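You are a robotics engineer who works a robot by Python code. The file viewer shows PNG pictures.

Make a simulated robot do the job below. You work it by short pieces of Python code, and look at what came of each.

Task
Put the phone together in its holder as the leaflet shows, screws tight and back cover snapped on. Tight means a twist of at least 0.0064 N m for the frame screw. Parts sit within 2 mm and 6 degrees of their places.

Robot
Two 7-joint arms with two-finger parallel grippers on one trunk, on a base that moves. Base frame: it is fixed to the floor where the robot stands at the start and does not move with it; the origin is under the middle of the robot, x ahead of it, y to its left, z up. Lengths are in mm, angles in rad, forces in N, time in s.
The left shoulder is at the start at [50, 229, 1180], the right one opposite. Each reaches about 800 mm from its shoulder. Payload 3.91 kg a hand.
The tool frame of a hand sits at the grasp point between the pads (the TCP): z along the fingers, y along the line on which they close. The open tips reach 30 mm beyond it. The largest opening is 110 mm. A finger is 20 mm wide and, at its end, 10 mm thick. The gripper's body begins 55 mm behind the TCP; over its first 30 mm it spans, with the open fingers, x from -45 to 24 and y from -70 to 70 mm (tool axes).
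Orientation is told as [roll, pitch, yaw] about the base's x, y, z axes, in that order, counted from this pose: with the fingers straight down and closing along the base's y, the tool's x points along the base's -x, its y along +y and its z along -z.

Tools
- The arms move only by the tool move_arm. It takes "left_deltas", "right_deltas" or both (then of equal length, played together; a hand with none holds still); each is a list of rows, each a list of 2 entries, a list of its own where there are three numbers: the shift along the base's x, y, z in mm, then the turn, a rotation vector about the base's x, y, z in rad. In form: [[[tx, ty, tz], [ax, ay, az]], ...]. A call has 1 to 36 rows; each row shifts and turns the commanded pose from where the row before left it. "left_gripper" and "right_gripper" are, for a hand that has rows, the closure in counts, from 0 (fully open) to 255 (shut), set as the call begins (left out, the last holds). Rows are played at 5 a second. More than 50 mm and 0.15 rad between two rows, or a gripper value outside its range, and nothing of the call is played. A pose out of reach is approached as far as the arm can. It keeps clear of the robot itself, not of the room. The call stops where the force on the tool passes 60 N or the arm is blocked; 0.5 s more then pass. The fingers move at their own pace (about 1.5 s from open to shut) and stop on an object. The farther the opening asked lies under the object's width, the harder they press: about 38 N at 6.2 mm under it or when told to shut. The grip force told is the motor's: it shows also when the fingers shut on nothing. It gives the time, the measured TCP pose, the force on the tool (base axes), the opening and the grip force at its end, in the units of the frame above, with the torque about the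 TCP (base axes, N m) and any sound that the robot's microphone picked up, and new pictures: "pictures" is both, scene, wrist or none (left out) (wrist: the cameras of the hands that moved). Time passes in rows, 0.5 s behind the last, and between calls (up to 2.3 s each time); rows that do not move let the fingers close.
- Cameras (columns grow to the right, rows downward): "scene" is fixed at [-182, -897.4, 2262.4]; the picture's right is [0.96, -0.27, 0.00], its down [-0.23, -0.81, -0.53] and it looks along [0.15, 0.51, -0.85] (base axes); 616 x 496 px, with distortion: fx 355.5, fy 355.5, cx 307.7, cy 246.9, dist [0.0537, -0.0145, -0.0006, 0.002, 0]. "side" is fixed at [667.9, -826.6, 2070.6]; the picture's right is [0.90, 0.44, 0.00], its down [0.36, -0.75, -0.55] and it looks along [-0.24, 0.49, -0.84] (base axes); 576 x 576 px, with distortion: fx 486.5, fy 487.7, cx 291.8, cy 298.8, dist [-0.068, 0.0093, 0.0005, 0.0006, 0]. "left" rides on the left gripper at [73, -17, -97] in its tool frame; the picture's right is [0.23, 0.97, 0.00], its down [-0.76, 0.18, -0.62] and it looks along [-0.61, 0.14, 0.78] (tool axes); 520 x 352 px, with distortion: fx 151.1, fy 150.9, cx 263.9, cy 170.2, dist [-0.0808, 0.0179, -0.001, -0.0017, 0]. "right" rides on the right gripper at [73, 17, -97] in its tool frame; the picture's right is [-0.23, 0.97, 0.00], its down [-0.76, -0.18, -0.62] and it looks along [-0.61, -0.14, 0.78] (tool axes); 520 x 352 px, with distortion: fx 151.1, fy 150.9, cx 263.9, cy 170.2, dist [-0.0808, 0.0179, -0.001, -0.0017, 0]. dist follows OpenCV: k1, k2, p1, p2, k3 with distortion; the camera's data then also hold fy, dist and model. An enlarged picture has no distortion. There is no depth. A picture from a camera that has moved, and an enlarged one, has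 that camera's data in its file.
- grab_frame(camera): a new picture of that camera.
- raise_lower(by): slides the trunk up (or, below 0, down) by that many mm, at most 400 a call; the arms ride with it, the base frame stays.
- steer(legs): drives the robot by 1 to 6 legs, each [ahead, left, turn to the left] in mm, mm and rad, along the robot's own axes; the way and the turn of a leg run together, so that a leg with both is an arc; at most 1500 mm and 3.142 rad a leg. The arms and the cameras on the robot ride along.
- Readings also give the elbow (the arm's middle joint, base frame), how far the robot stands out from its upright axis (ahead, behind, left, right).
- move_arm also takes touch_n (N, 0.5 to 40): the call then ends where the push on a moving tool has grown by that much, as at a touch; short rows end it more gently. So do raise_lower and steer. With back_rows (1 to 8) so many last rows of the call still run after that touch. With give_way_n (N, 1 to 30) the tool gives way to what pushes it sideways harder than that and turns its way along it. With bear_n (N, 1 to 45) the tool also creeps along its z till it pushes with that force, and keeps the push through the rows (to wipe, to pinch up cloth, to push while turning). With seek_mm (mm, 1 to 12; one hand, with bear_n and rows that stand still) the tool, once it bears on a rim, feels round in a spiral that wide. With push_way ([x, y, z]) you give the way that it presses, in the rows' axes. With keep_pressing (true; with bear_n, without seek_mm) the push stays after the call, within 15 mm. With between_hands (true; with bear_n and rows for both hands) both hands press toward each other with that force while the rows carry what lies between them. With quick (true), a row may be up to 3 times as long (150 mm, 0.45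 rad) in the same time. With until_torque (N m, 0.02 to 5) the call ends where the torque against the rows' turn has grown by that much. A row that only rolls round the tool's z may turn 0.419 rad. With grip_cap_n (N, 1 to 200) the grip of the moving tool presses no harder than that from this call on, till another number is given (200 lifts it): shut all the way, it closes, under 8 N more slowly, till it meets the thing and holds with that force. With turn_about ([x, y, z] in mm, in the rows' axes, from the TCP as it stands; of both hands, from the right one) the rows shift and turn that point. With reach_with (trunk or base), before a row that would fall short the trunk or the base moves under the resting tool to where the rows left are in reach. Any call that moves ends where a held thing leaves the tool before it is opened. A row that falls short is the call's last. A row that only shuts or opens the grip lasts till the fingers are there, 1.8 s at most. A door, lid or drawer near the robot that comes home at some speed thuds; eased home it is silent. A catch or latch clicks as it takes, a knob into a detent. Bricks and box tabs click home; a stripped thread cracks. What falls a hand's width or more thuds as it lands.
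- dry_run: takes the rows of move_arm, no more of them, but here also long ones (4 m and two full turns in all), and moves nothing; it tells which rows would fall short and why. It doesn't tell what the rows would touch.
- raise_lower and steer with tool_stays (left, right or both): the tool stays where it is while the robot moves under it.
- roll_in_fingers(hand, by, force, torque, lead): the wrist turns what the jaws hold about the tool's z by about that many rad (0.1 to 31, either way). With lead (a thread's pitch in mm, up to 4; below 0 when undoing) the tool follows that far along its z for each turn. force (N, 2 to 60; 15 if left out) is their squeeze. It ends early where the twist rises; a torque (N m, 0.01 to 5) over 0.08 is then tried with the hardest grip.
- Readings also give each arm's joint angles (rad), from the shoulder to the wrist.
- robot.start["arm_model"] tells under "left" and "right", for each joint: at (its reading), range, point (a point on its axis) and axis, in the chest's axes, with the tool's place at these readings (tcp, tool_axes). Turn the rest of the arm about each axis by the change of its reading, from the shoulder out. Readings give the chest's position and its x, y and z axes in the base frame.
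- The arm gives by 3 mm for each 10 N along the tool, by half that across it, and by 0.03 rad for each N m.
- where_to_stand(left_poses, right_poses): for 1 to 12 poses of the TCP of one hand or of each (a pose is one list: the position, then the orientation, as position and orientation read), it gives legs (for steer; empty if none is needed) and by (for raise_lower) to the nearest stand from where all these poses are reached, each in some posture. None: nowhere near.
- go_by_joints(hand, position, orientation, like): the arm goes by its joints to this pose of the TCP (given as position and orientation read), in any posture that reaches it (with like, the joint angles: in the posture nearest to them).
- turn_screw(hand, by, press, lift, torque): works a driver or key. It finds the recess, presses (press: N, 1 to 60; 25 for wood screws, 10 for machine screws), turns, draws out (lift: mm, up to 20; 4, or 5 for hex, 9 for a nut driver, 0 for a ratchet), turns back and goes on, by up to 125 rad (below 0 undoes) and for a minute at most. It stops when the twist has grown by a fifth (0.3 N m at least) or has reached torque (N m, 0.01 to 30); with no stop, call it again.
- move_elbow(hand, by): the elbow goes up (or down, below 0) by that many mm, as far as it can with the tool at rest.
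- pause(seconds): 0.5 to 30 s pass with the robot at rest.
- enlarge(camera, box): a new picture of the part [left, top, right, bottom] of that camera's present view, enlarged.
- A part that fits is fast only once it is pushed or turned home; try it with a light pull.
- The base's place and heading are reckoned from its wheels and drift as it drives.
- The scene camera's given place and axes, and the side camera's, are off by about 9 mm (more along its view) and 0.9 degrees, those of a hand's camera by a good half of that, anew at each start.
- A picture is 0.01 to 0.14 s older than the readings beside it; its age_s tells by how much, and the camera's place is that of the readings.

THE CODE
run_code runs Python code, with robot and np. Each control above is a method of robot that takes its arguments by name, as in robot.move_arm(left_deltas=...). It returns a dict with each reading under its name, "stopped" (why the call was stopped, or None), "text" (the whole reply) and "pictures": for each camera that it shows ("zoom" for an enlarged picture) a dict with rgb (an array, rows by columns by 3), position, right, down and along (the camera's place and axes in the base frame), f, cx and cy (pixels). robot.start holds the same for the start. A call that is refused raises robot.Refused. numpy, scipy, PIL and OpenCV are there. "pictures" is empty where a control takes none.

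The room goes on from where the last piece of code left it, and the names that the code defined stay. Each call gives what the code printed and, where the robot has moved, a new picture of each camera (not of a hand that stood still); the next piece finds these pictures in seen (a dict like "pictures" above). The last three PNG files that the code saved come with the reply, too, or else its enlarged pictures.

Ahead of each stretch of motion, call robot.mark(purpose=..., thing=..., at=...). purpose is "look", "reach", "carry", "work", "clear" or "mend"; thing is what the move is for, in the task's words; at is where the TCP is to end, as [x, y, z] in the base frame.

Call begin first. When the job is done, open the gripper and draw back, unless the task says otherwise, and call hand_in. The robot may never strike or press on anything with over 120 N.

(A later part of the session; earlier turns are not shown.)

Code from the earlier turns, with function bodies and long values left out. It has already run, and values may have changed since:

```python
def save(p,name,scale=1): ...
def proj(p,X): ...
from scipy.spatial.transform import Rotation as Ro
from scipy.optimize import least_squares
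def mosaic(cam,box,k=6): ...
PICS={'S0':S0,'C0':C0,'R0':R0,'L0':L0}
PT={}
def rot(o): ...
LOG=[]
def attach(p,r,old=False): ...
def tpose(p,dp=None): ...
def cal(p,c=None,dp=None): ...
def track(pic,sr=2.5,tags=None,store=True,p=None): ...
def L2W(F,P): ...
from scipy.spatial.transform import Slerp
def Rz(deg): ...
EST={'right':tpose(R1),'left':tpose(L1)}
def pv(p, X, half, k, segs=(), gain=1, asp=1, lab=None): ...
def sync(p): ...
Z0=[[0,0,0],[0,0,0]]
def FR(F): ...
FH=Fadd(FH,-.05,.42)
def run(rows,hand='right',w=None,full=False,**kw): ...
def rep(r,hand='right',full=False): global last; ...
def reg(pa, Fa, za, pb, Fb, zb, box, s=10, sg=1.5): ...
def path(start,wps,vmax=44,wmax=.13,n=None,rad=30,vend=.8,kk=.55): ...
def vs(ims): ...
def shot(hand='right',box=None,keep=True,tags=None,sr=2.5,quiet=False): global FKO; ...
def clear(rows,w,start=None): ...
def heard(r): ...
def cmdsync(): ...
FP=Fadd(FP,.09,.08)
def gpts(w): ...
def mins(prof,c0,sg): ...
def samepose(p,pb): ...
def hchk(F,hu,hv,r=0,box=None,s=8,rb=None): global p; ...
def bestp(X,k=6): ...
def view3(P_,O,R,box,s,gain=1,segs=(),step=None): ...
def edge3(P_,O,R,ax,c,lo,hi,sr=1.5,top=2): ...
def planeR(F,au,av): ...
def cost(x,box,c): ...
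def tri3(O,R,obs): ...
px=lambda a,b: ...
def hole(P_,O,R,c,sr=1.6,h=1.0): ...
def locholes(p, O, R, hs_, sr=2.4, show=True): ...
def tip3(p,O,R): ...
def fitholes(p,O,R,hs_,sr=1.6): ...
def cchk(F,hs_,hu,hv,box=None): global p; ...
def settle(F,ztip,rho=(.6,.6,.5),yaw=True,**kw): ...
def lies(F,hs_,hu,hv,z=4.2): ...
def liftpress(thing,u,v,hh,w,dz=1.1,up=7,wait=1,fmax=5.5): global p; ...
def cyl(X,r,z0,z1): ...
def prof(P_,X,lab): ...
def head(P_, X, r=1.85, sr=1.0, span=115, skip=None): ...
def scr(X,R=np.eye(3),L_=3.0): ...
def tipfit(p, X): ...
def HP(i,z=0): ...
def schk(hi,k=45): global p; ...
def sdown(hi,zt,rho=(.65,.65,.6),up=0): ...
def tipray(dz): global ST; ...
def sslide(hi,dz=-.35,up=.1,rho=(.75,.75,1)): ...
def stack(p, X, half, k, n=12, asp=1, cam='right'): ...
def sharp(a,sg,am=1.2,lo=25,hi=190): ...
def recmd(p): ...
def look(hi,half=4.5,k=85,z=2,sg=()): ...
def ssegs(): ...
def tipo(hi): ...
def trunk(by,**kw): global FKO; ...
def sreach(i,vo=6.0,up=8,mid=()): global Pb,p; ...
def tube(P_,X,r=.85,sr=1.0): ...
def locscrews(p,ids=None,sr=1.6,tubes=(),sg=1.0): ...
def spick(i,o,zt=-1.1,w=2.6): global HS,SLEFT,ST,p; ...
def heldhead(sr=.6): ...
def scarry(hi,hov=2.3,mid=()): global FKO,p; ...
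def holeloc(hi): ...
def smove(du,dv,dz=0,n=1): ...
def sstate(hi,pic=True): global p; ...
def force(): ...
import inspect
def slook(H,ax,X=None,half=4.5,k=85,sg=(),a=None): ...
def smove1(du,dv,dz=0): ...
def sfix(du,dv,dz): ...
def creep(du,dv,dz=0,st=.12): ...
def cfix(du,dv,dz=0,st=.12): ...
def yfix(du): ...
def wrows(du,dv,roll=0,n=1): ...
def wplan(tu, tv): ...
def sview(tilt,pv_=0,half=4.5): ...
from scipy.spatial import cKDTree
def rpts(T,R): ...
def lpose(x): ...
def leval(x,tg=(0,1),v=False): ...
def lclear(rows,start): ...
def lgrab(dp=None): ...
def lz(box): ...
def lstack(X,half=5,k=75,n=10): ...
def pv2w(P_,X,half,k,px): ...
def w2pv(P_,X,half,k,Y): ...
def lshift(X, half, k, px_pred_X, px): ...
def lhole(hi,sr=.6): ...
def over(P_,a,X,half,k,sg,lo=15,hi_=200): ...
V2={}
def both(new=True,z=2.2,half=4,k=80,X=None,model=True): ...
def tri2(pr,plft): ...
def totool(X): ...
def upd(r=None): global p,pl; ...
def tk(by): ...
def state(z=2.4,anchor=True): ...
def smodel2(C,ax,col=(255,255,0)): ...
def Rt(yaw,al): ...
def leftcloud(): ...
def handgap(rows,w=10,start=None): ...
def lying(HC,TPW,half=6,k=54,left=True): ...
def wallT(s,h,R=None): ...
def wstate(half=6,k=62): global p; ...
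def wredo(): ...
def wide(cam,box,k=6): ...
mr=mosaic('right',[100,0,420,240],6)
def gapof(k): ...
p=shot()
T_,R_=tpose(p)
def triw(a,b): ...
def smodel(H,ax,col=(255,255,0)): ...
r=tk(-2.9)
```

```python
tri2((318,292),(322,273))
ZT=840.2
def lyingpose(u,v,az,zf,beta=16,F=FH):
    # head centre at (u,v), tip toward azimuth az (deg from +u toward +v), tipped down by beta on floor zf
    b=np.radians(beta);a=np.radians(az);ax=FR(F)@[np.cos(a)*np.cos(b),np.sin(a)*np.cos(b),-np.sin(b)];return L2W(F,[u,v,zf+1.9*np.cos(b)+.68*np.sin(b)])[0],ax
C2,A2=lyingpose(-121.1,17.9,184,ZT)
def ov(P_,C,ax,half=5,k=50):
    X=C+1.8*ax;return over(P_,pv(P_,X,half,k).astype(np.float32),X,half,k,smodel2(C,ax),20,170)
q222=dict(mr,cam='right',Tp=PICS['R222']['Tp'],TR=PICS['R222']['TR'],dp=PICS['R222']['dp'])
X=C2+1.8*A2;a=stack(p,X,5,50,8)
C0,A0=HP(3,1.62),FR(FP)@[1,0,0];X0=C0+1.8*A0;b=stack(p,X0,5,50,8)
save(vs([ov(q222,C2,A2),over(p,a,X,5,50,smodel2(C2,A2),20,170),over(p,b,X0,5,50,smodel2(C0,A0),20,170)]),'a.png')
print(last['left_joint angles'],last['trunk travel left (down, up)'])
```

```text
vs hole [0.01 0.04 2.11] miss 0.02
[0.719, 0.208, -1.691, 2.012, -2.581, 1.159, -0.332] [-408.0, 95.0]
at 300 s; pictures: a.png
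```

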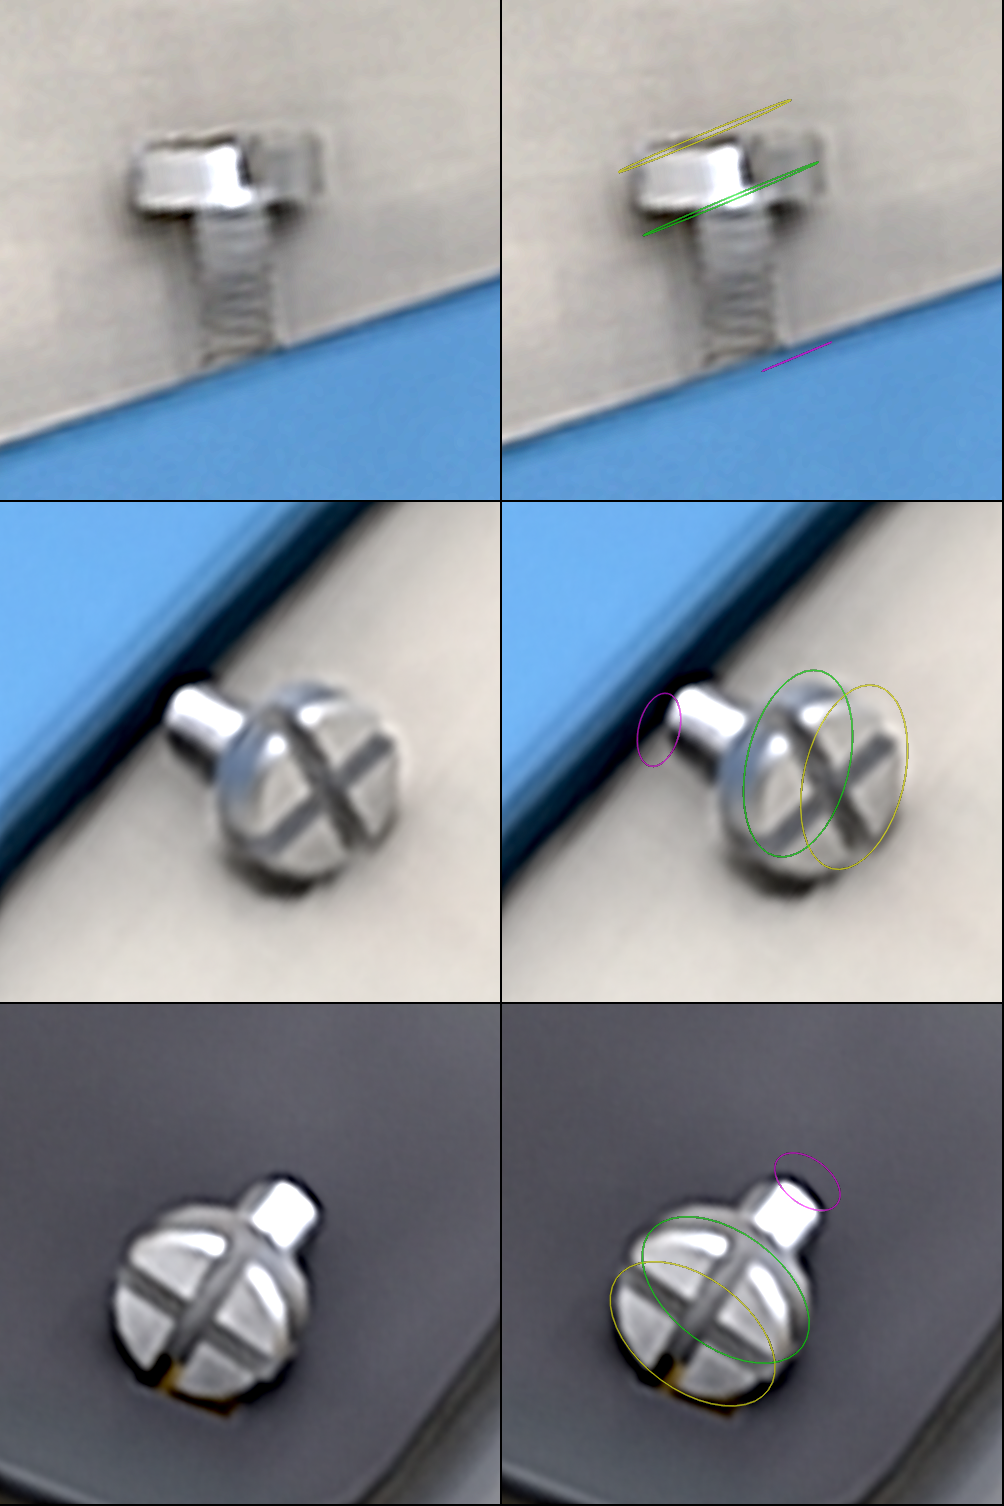

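```python
C2,A2=lyingpose(-121.25,17.45,165,ZT);C0=HP(3,1.72)+FR(FP)@[.25,0,0];A0=FR(FP)@[np.cos(.23),.02,-np.sin(.23)]
save(vs([ov(q222,C2,A2),over(p,a,X,5,50,smodel2(C2,A2),20,170),over(p,b,X0,5,50,smodel2(C0,A0),20,170)]),'a.png')
CORN=np.array([10,0,30.25])
RLp=Rt(FH[2]+90,11);print(RLp[:,0],RLp[:,2])
def lT(u,v,z,R=None): R=RLp if R is None else R;return L2W(FH,[u,v,z])[0]-R@CORN
TLp=lT(-125.5,18,ZT+7);print(TLp)
EST['left']=(np.array(last['left_position']),rot(last['left_orientation']));TL0,RL0=EST['left']
Rm=Slerp([0,1],Ro.from_matrix(np.array([RL0,RLp])))
lrows=path(EST['left'],[(TL0+[-5,45,5],None),([413,-60,885],Rm(.3).as_matrix()),([480,-50,925],Rm(.7).as_matrix()),(TLp+[-6,3,32],RLp),(TLp,None)],rad=40)
recmd(p);cmdsync();T0=EST['right'][0];TRw=np.array([565,-370,935.]);RRh=Rz(FH[2]-90)
rrows=path(EST['right'],[(T0+[0,0,12],None),([562,-300,925],Rz(-20)),(TRw,RRh)],rad=14)
def pad(a,b,da=0,db=0):
    a=[Z0]*da+a;b=[Z0]*db+b;n=max(len(a),len(b));return a+[Z0]*(n-len(a)),b+[Z0]*(n-len(b))
def mutual(lr,rr,wl=0,wr=10):
    (TL_,RL_),(TR_,RR_)=EST['left'],EST['right'];o=[];Gl=(gpts(wl)*[1,-1,1])[::3];Gr=gpts(wr)[::3]
    for (d,a),(e,b) in zip(lr,rr):
        TL_=TL_+d;RL_=Ro.from_rotvec(a).as_matrix()@RL_;TR_=TR_+e;RR_=Ro.from_rotvec(b).as_matrix()@RR_
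        P=TL_+Gl@RL_.T;Q=(P-[FH[0],FH[1],0])@FR(FH);S=TR_+Gr@RR_.T
        hb=np.linalg.norm(np.maximum(np.c_[np.abs(Q[:,0])-103,np.abs(Q[:,1])-58.5,P[:,2]-865],0),axis=1).min()
        o.append((min(cKDTree(P).query(S,distance_upper_bound=99)[0].min(),99),np.hypot(np.maximum(-88.5-Q[:,1],0),np.maximum(P[:,2]-842.2,0)).min(),hb))
    print('hands / left-table / left-holder');print(np.round(np.array(o).T))
lr,rr=pad(lrows,rrows,0,0);mutual(lr,rr);clear(rrows,10);print(robot.dry_run(left_deltas=lr,right_deltas=rr)['text'])
```

```text
[ 0.05 -0.98 -0.19] [-0.01  0.19 -0.98]
[ 571.83 -100.28  878.8 ]
hands / left-table / left-holder
[[50. 64. 78. 88. 98. 88. 73. 58. 38. 32. 35. 37. 43. 50. 53. 55. 55. 55.]
 [16. 18. 24. 35. 36. 31. 39. 48. 46. 34. 22. 12.  8.  6.  5.  5.  5.  5.]
 [28. 30. 41. 74. 83. 79. 73. 67. 55. 31. 24. 19. 17. 16. 16. 16. 16. 16.]]
18 rows; clearance {'leaflet': (102.8, 0), 'wall': (252.5, 11), 'driver': (191.2, 17), 'table': (24.0, 0)}
every row is in reach
at 300 s; pictures: scene, side, a.png
```

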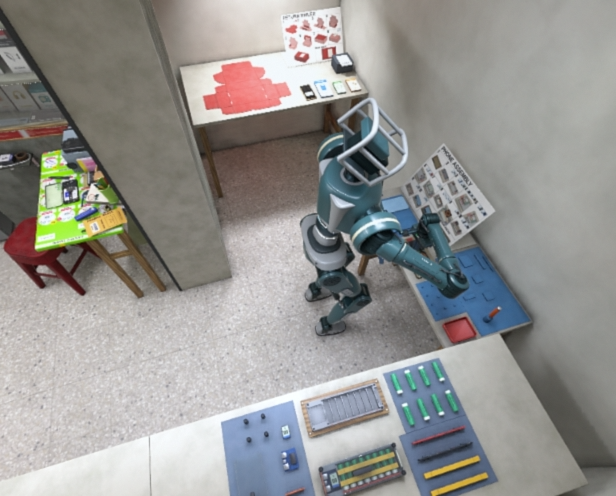

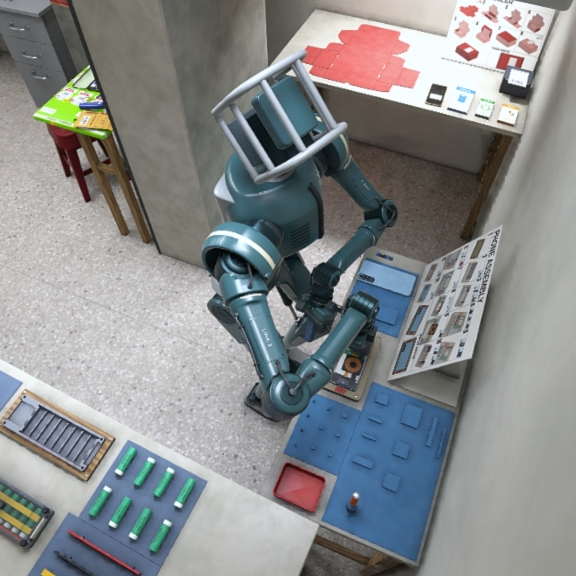

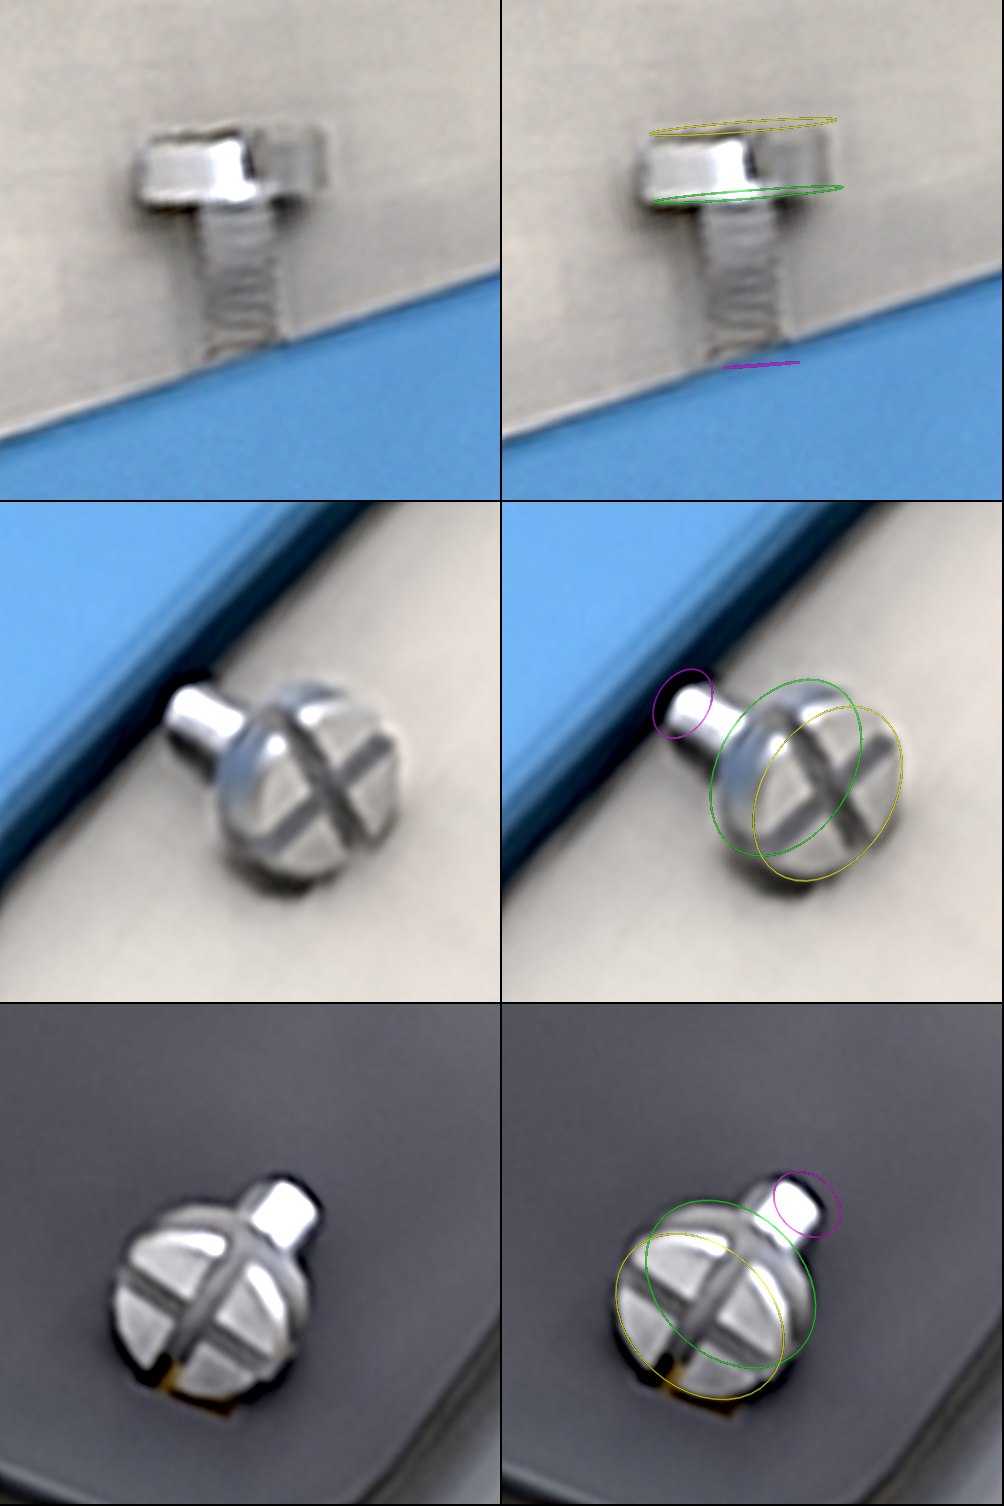

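```python
TLp=lT(-125.5,18,ZT+9)
lrows=path(EST['left'],[(TL0+[-5,45,5],None),([413,-60,885],Rm(.3).as_matrix()),([480,-50,925],Rm(.7).as_matrix()),(TLp+[-6,3,32],RLp),(TLp,None)],rad=40)
lr,rr=pad(lrows,rrows,1,0)
robot.mark(purpose='mend',thing='screw',at=TLp.tolist())
r=run(rr,w=9.3,left_deltas=lr);print(r['left_position'],r['left_orientation'],r['left_force'])
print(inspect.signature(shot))
try:
    pl=shot('left',box=[120,20,420,215],keep=False)
except Exception as e: print('ERR',e);pl=lgrab()
def fing(w):
    # outline of the pads' front edges, tool frame
    return [np.array([[10,s*(w/2+.7),15],[10,s*(w/2+.7),29.8],[10,s*(w/2+4),29.8]]) for s in(1,-1)]
def lseg(w,P_=None):
    T_,R_=tpose(P_ or pl);return [(T_+f@R_.T,(255,128,0)) for f in fing(w)]
X=C2+1.8*A2+[0,0,3];a=lstack(X,9,40,6);save(over(pl,a,X,9,40,smodel2(C2,A2)+lseg(0),20,190),'a.png')
T_,R_=tpose(pl);print('corner',FR(FH).T@(T_+R_@CORN-[FH[0],FH[1],ZT]))
```

```text
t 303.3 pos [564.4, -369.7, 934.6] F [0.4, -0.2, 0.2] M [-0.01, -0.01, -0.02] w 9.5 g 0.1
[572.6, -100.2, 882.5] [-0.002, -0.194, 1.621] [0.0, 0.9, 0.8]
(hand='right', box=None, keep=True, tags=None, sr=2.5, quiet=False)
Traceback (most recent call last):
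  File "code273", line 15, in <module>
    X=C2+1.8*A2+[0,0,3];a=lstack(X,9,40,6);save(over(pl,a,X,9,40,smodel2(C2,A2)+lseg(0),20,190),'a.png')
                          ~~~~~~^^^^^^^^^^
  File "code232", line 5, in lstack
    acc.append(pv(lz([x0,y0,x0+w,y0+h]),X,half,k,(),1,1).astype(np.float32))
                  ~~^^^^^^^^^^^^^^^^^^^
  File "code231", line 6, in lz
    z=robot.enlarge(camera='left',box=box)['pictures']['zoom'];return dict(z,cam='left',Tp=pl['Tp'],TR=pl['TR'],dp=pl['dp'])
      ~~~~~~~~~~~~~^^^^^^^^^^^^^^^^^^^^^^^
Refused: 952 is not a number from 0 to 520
at 303 s; pictures: scene, right, left, side, 8772_zoom.png, 8773_zoom.png, 8774_zoom.png
```

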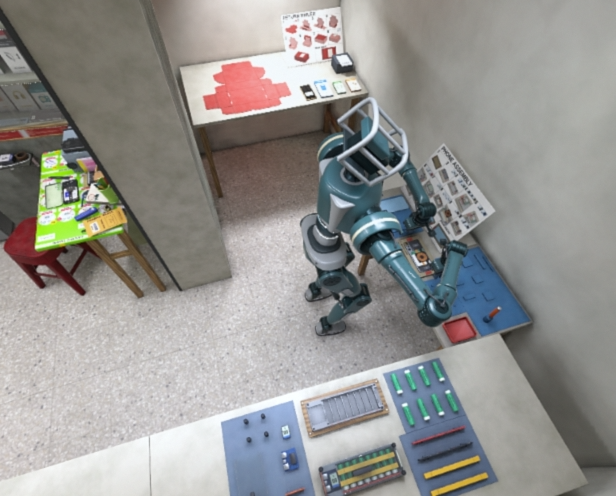

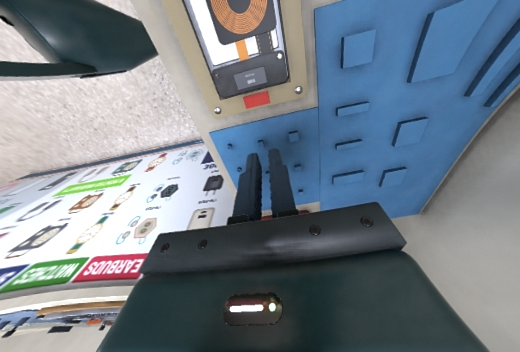

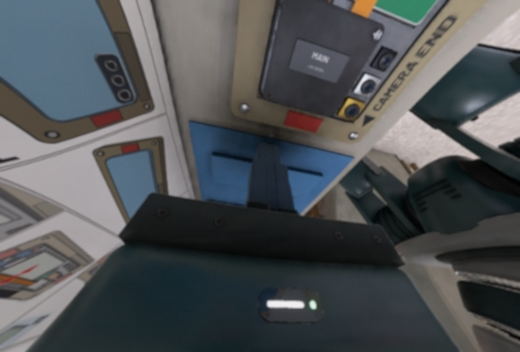

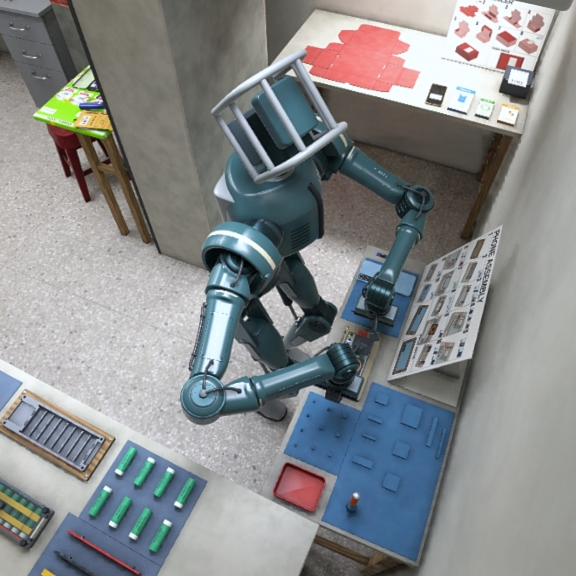

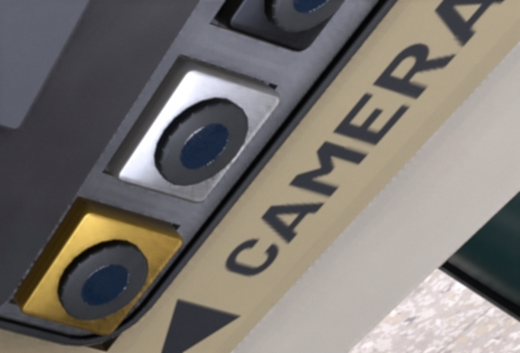

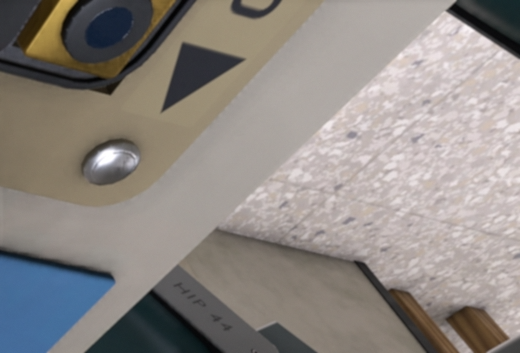

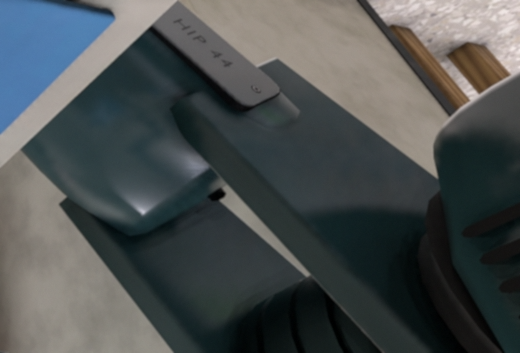

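```python
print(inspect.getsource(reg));print(pl['dp'],pl['Tp'],pl['rgb'].shape)
import dis
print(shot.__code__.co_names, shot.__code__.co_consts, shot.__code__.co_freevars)
save(pl['rgb'][:900,400:1600],'a.png')
```

```text
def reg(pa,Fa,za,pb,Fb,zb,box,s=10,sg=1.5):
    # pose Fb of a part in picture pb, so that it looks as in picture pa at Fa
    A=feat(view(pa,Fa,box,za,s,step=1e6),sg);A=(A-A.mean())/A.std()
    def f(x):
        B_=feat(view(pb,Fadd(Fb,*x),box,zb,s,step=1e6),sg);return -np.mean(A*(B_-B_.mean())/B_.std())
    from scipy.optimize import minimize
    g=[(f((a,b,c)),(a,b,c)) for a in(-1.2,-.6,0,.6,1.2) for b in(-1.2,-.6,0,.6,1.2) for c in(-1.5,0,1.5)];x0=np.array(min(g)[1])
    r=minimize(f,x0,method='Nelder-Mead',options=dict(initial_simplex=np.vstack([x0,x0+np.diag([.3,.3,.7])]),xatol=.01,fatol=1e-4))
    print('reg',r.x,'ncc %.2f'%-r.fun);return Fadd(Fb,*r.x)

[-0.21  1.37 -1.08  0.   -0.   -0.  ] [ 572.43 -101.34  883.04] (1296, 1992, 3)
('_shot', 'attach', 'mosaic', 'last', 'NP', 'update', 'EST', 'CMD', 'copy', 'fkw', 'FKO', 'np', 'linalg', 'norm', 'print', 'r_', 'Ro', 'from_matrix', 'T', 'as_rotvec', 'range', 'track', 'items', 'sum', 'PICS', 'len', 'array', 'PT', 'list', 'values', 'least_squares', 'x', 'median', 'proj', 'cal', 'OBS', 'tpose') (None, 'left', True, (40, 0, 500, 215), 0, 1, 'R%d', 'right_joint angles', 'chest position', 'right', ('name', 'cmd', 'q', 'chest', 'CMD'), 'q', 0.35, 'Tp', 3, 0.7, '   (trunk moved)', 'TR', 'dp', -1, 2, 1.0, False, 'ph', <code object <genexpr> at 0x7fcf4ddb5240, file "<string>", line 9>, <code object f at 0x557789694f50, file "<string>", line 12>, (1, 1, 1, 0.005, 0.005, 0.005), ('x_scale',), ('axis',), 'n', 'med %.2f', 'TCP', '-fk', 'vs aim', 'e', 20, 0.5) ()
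at 303 s; pictures: a.png
```

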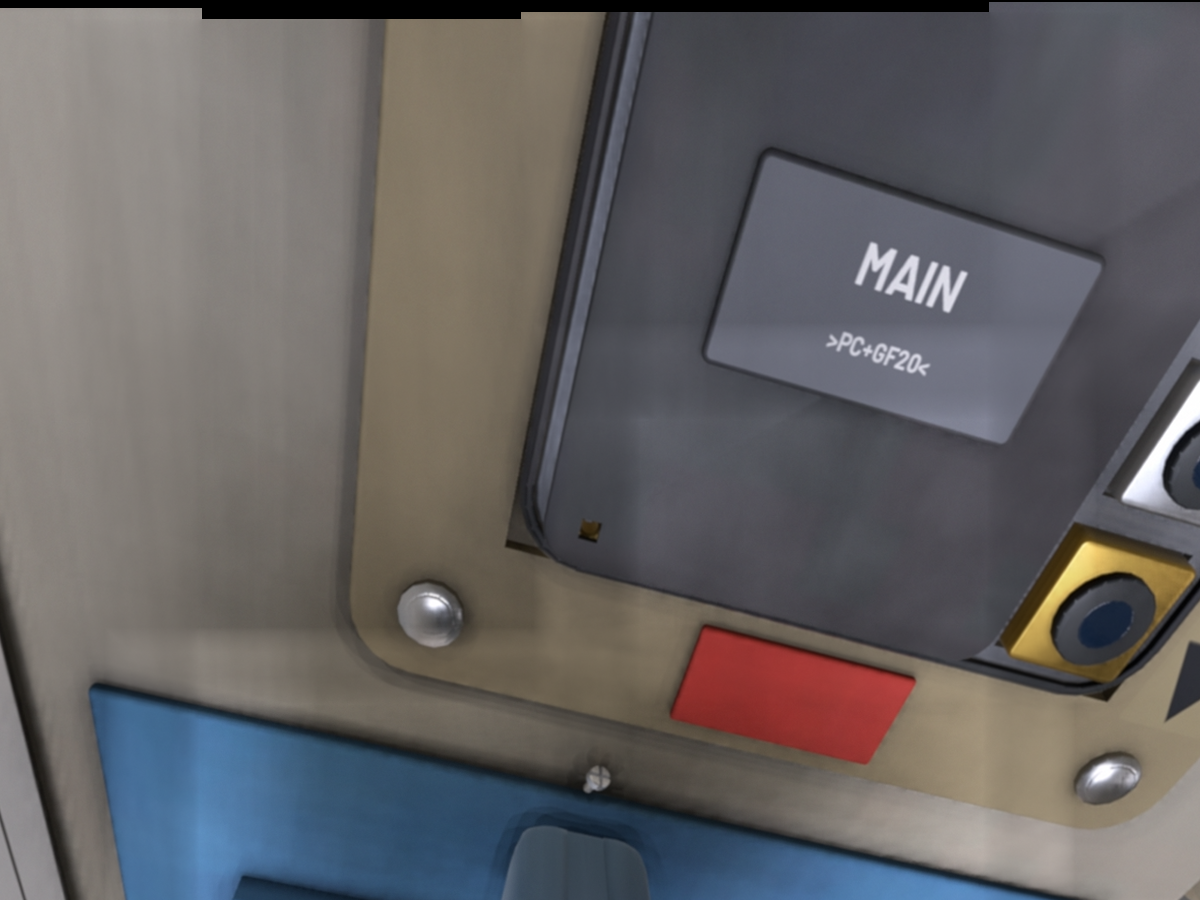

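```python
LDP=[np.zeros(6)]
def lreg(box=(100,0,440,215),sr=3.5,dp0=None):
    global pl
    q=attach(mosaic('left',list(box),6),last);q['dp']=LDP[0].copy() if dp0 is None else dp0
    for it,s in enumerate((sr,1.2)):
        o=track('Lx',sr=s,store=False,p=q);ks=list(o)
        if len(ks)<4: print('few marks',len(ks));break
        X=np.array([PT[k] for k in ks]);uv=np.array([o[k] for k in ks])
        def f(d): e=(proj(cal(q,None,d),X)-uv).ravel();return np.r_[e/np.sqrt(np.sqrt(1+(e/.7)**2))/.7,d/np.array([3,3,3,.012,.012,.012])]
        q['dp']=least_squares(f,q['dp'],x_scale=[1,1,1,.005,.005,.005]).x;res=np.linalg.norm(proj(cal(q),X)-uv,axis=1)
    LDP[0]=q['dp'].copy();pl=q
    if len(ks)>=4: print('left n',len(ks),'med %.2f'%np.median(res),'dp',q['dp'][:3],np.degrees(q['dp'][3:]),'TCP',tpose(q)[0])
    return q
def lstack(X,half=5,k=75,n=10):
    g=robot.grab_frame(camera='left')['pictures']['left'];g=dict(g,cam='left',Tp=pl['Tp'],TR=pl['TR'],dp=pl['dp']);u,v=proj(cal(g),X)[0];acc=[]
    for i in range(n):
        w=int(np.random.choice([65,78,87]));h=int(w*352/520);x0=int(np.clip(u-w/2+np.random.randint(-3,4),0,520-w));y0=int(np.clip(v-h/2+np.random.randint(-2,3),0,352-h))
        acc.append(pv(lz([x0,y0,x0+w,y0+h]),X,half,k,(),1,1).astype(np.float32))
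    return np.mean(acc,0)
lreg()
def lcorner(): T_,R_=tpose(pl);c=FR(FH).T@(T_+R_@CORN-[FH[0],FH[1],ZT]);print('corner u,v,z',c);return c
lcorner()
X=C2+1.8*A2+[0,0,4];a=lstack(X,11,34,6);save(over(pl,a,X,11,34,smodel2(C2,A2)+lseg(0),15,150),'a.png')
```

```text
left n 33 med 0.20 dp [-0.25  1.39 -1.13] [-0.04 -0.08 -0.16] TCP [572.18 -99.95 881.91]
corner u,v,z [-125.83   18.47   10.1 ]
at 303 s; pictures: a.png
```

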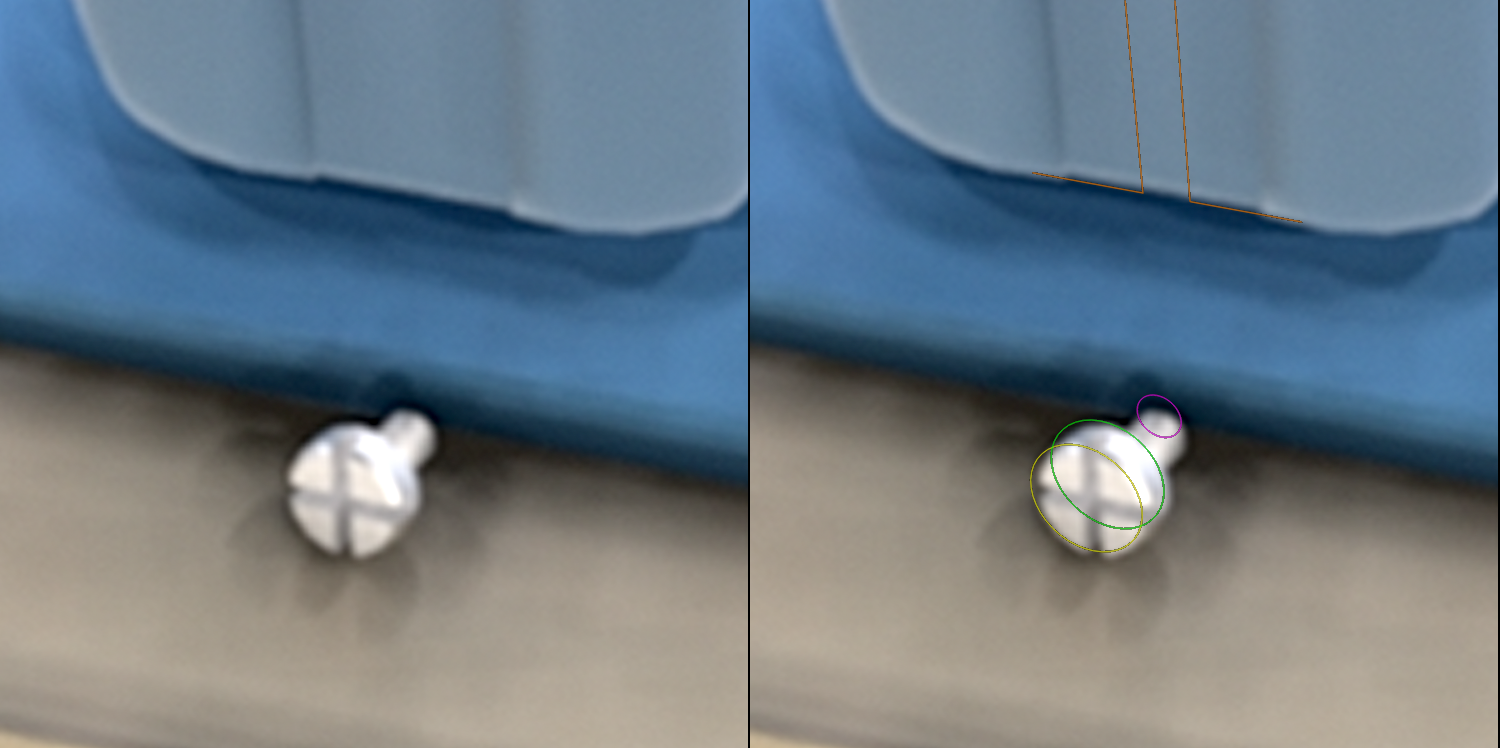

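```python
def lmove(du,dv,dz,roll=0,w=None,n=None,**kw):
    d=FR(FH)@[du,dv,dz];EST['left']=tpose(pl);L=np.linalg.norm(d);fs=[1] if L<2.5 else [.6,.4] if L<9 else [.3,.45,.25]
    if n: fs=[1/n]*n
    return run([[(d*f).tolist(),[0,0,roll*f]] for f in fs]+[Z0],hand='left',w=w,**kw)
def lsee(C,ax,w,half=7,k=53):
    lreg();c=lcorner();X=C+1.8*ax+[0,0,1];V2.update(l=lstack(X,half,k,8),X=X,half=half,k=k);lredo(C,ax,w);return c
def lredo(C,ax,w):
    save(over(pl,V2['l'],V2['X'],V2['half'],V2['k'],smodel2(C,ax)+lseg(w),12,170),'a.png');T_,R_=tpose(pl);print('head in tool',R_.T@(C-T_),'axis',R_.T@ax)
C2,A2=lyingpose(-121.05,17.65,166,ZT)
robot.mark(purpose='mend',thing='screw',at=lT(-125.4,17.8,ZT+2.6).tolist())
lmove(.3,-.6,-7.4,w=2.2);c=lsee(C2,A2,2.2)
```

```text
t 304.3 pos [572.1, -102.7, 874.7] F [0.2, -0.1, -0.5] M [0.03, -0.01, -0.03] w 1.8 g 0.1
left n 29 med 0.17 dp [-0.31  2.13  0.01] [-0.03 -0.08 -0.11] TCP [ 571.6  -100.99  874.55]
corner u,v,z [-124.82   17.86    2.74]
head in tool [13.84  0.2  30.24] axis [-0.86 -0.23  0.45]
at 304 s; pictures: scene, left, side, a.png
```

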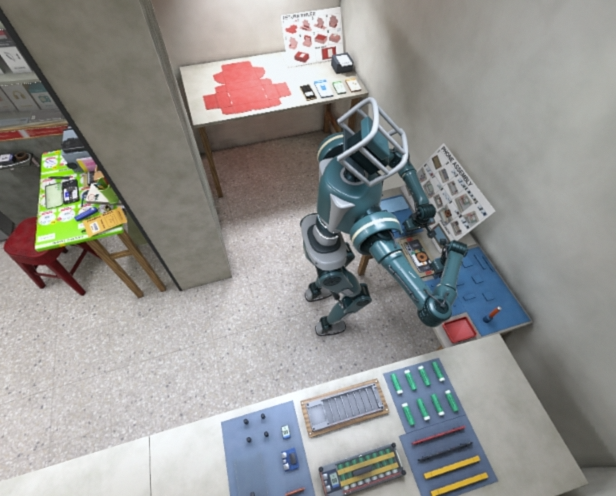

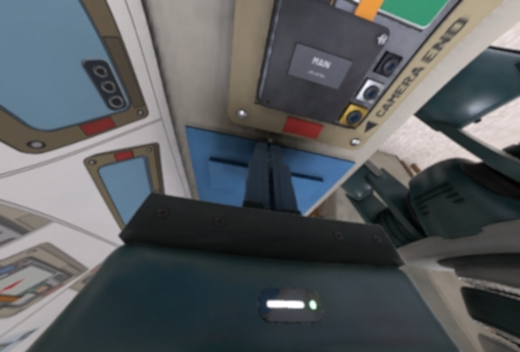

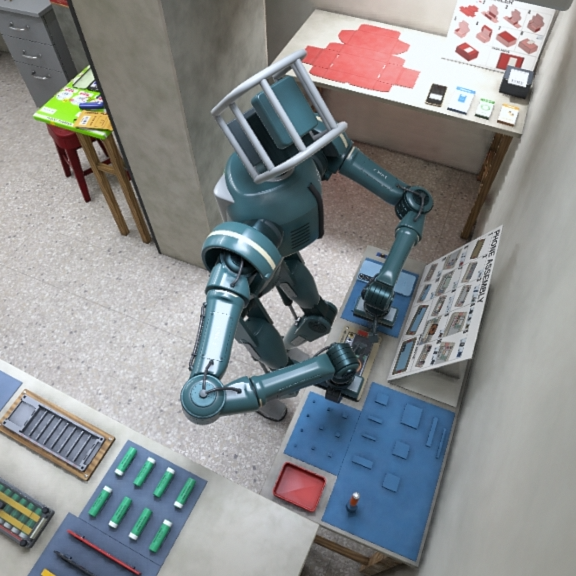

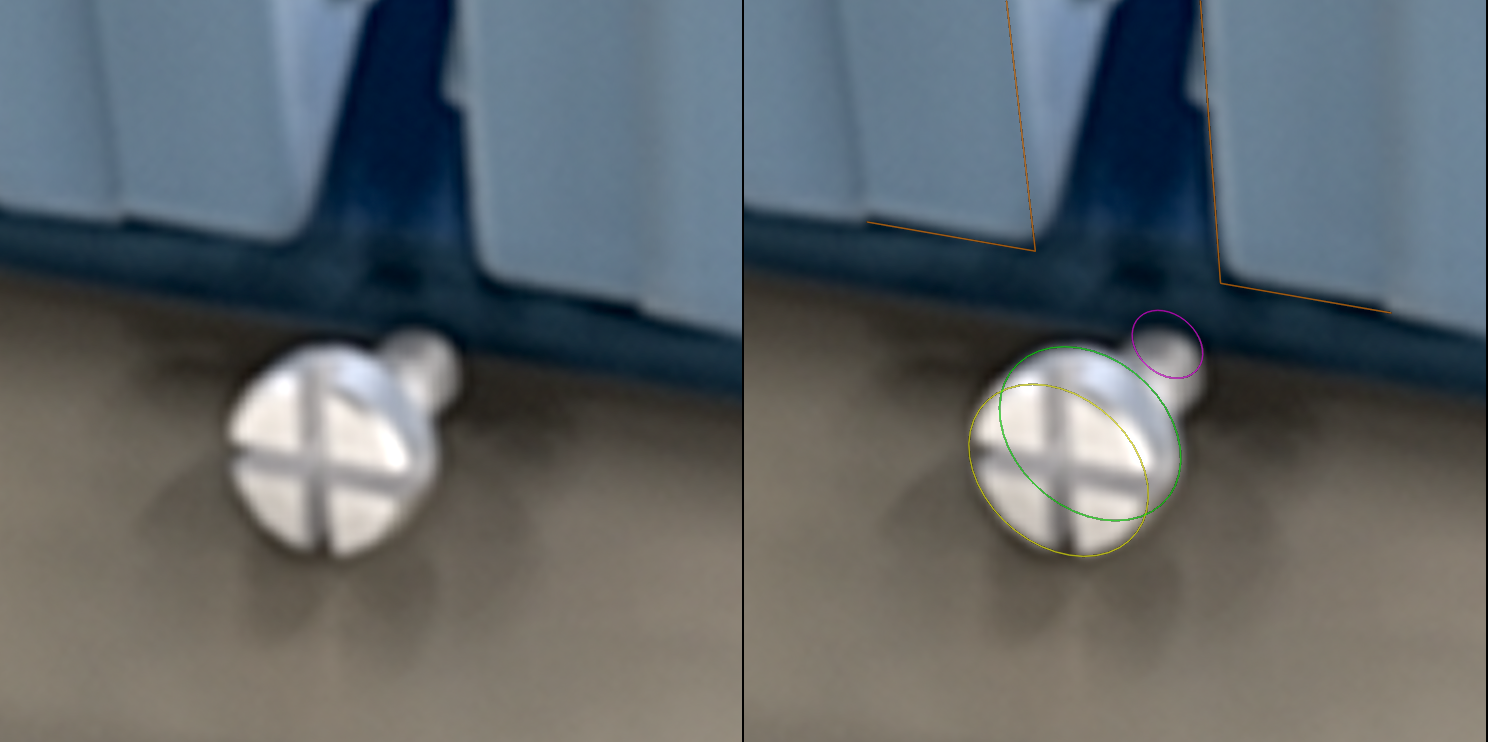

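```python
import inspect
c=lsee(C2,A2,2.2)
print(last.get('left',{}).keys() if isinstance(last,dict) else type(last))
```

```text
left n 29 med 0.18 dp [-0.31  2.13  0.  ] [-0.04 -0.08 -0.11] TCP [ 571.61 -100.99  874.55]
corner u,v,z [-124.82   17.86    2.74]
head in tool [13.84  0.21 30.24] axis [-0.86 -0.23  0.45]
dict_keys([])
at 304 s; pictures: a.png
```

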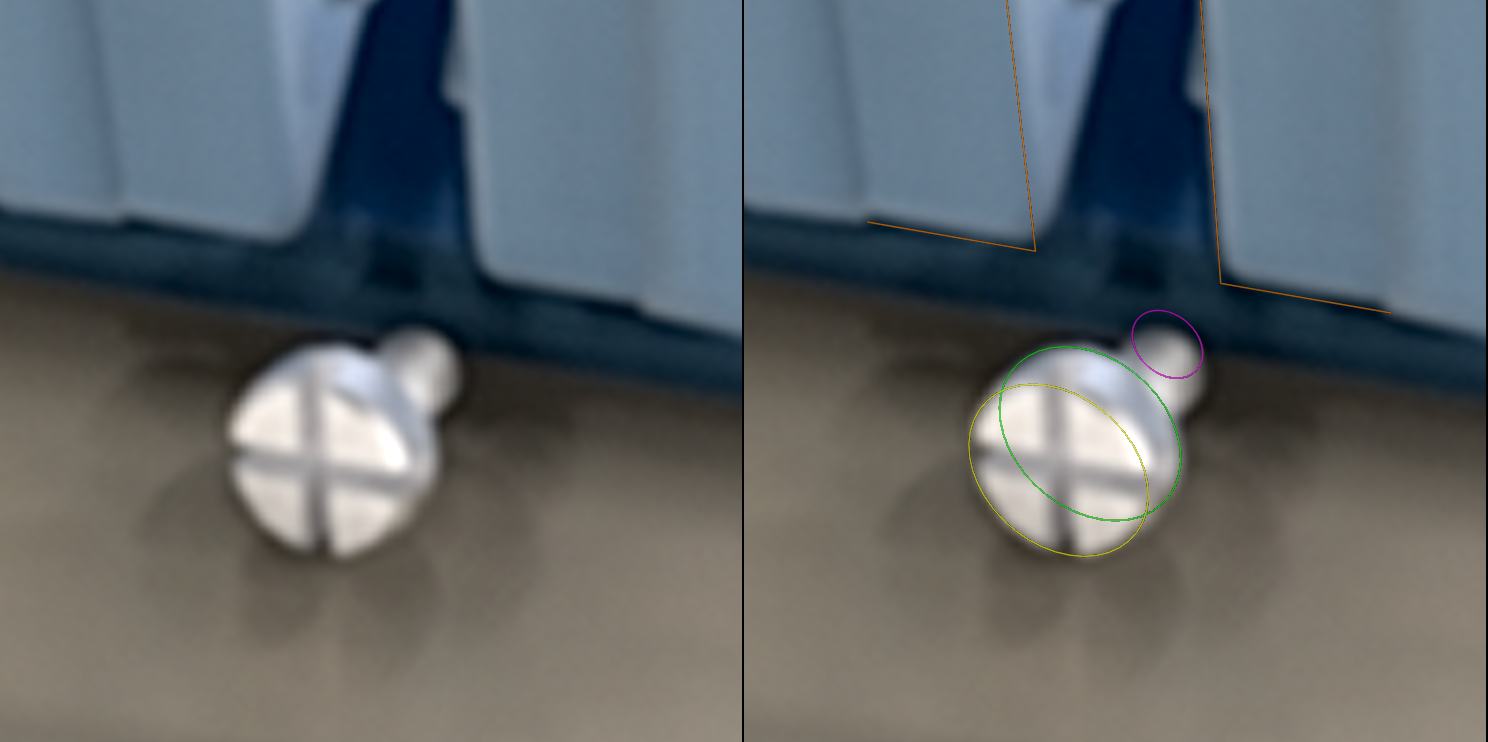

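```python
robot.mark(purpose='mend',thing='frame screw',at=lT(-115.3,17.9,0.6).tolist())
EST['left']=tpose(pl)
Fm=FR(FH)
rows=[[(Fm@np.array(d)).tolist(),[0,0,0]] for d in ([1.8,0,-.75],[1.8,0,-.35],[2,0,-.37],[2,0,-.37],[1.9,0,-.3])]+[Z0]
r=run(rows,hand='left')
C2,A2=lyingpose(-113.9,17.8,180,ZT)
c=lsee(C2,A2,2.2)
```

```text
t 305.5 pos [573.4, -109.9, 872.6] F [-0.7, 0.4, 2.9] M [0.02, -0.02, 0.0] w 1.8 g 0.1
left n 32 med 0.20 dp [-0.7   1.05 -0.4 ] [ 0.05  0.04 -0.06] TCP [ 572.95 -109.51  873.04]
corner u,v,z [-116.3    18.76    1.23]
head in tool [12.2   0.96 29.01] axis [-0.89  0.    0.46]
at 306 s; pictures: scene, left, side, a.png
```

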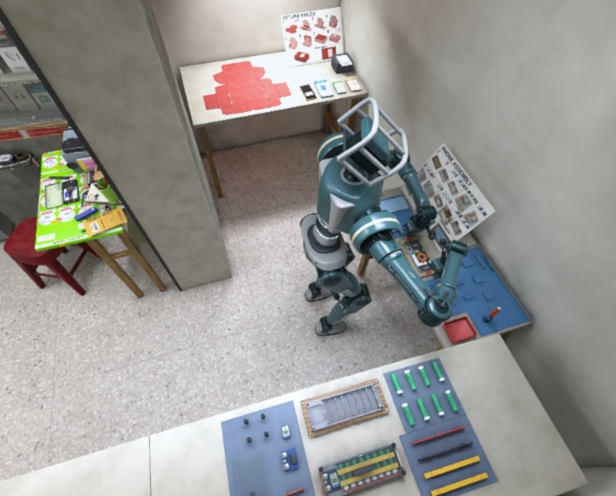

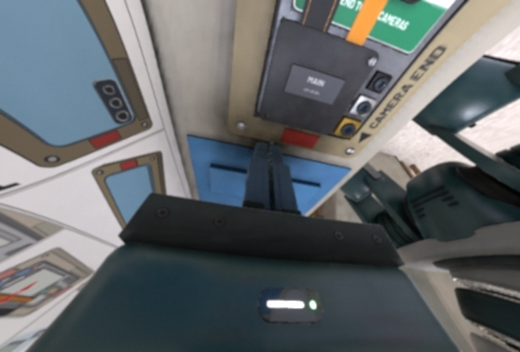

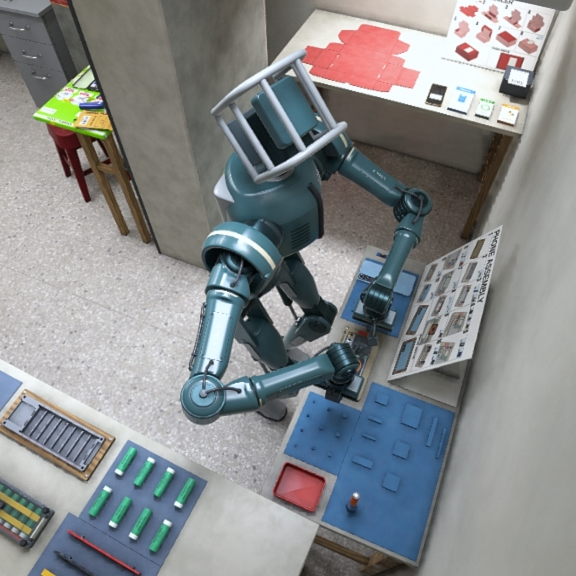

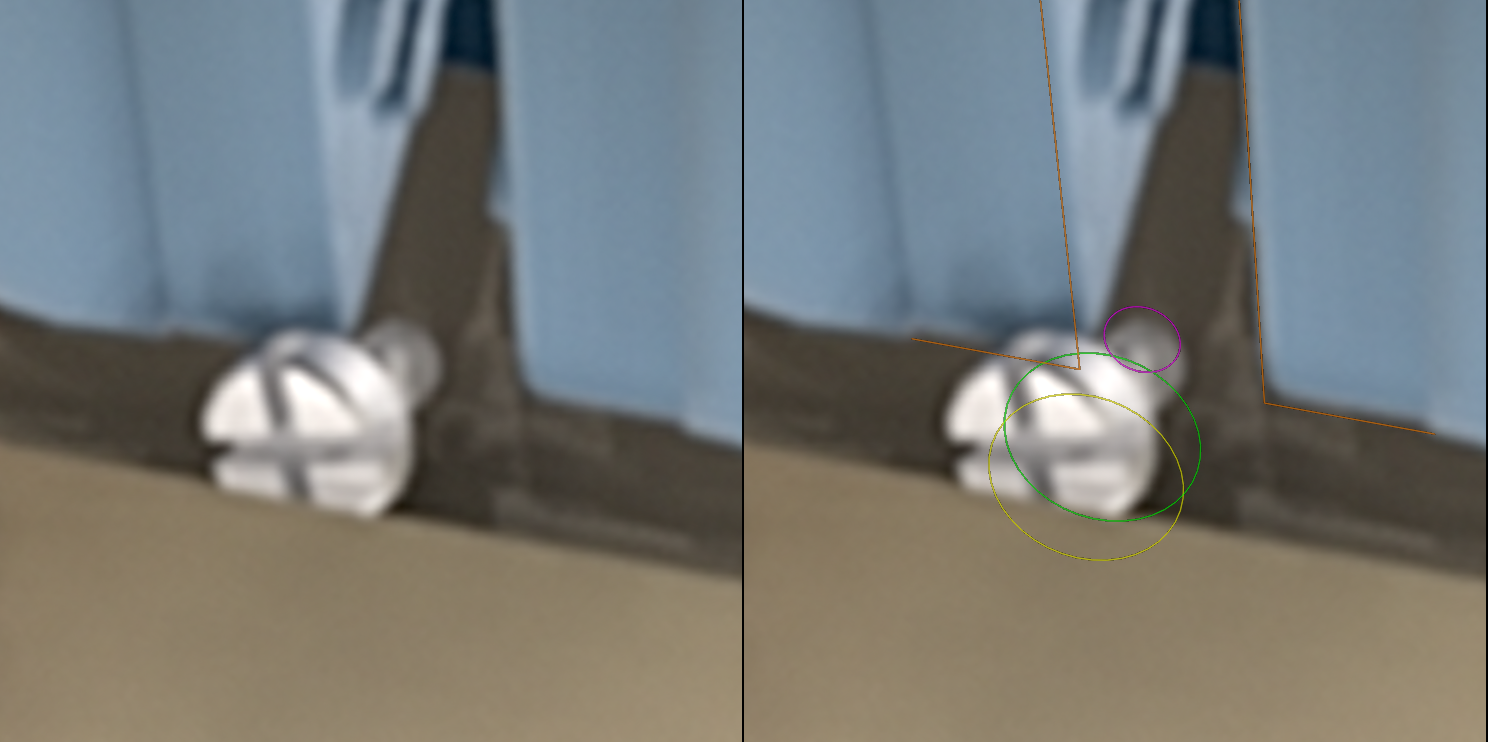

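```python
r=robot.pause(seconds=0.6);print(r['text'][:900])
C2,A2=lyingpose(-114.3,17.05,168,ZT,beta=12)
lredo(C2,A2,1.8)
q=cal(pl);d=C2-q['position'];print(FR(FH).T@d/np.linalg.norm(d),np.linalg.norm(d))
T_,R_=tpose(pl);print(FR(FH).T@R_)
```

```text
time_s: 306.1
left_position: [573.4, -110.0, 872.6]
left_orientation: [-0.003, -0.194, 1.619]
left_force: [-0.3, 0.9, 2.4]
left_mean force: [0.1, 1.24, 2.71]
left_moment: [0.0, -0.02, -0.02]
left_gripper_width: 1.8
left_grip_force: 0.0
left_joint angles: [1.255, -0.009, -1.658, 1.557, -1.878, 1.679, 0.061]
left_elbow: [558.6, 151.9, 1090.7]
right_position: [564.2, -369.5, 934.6]
right_orientation: [-0.004, 0.003, -1.522]
right_force: [0.4, -0.5, 0.5]
right_mean force: [0.1, 0.09, -0.05]
right_moment: [-0.01, 0.0, 0.0]
right_gripper_width: 9.5
right_grip_force: 0.1
right_joint angles: [1.199, 1.346, -1.4, 2.196, -1.745, 1.463, -0.757]
right_elbow: [352.4, -586.9, 1160.4]
trunk travel left (down, up): [-408.0, 95.0]
robot x, y, heading: [217.5, -61.5, 0.012]
stands out: [413.0, 295.0, 295.0, 591.0]
chest position: [216.3, -56.6, 1188.9]
chest axes: [[1.0, 0.0091, 0.0001], [-0.0091, 1.0, -0
head in tool [11.81  1.71 29.1 ] axis [-0.9  -0.2   0.39]
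[-0.61 -0.15 -0.78] 142.6396572033087
[[ 0.98 -0.   -0.19]
 [ 0.   -1.    0.  ]
 [-0.19 -0.   -0.98]]
at 306 s; pictures: scene, side, a.png
```

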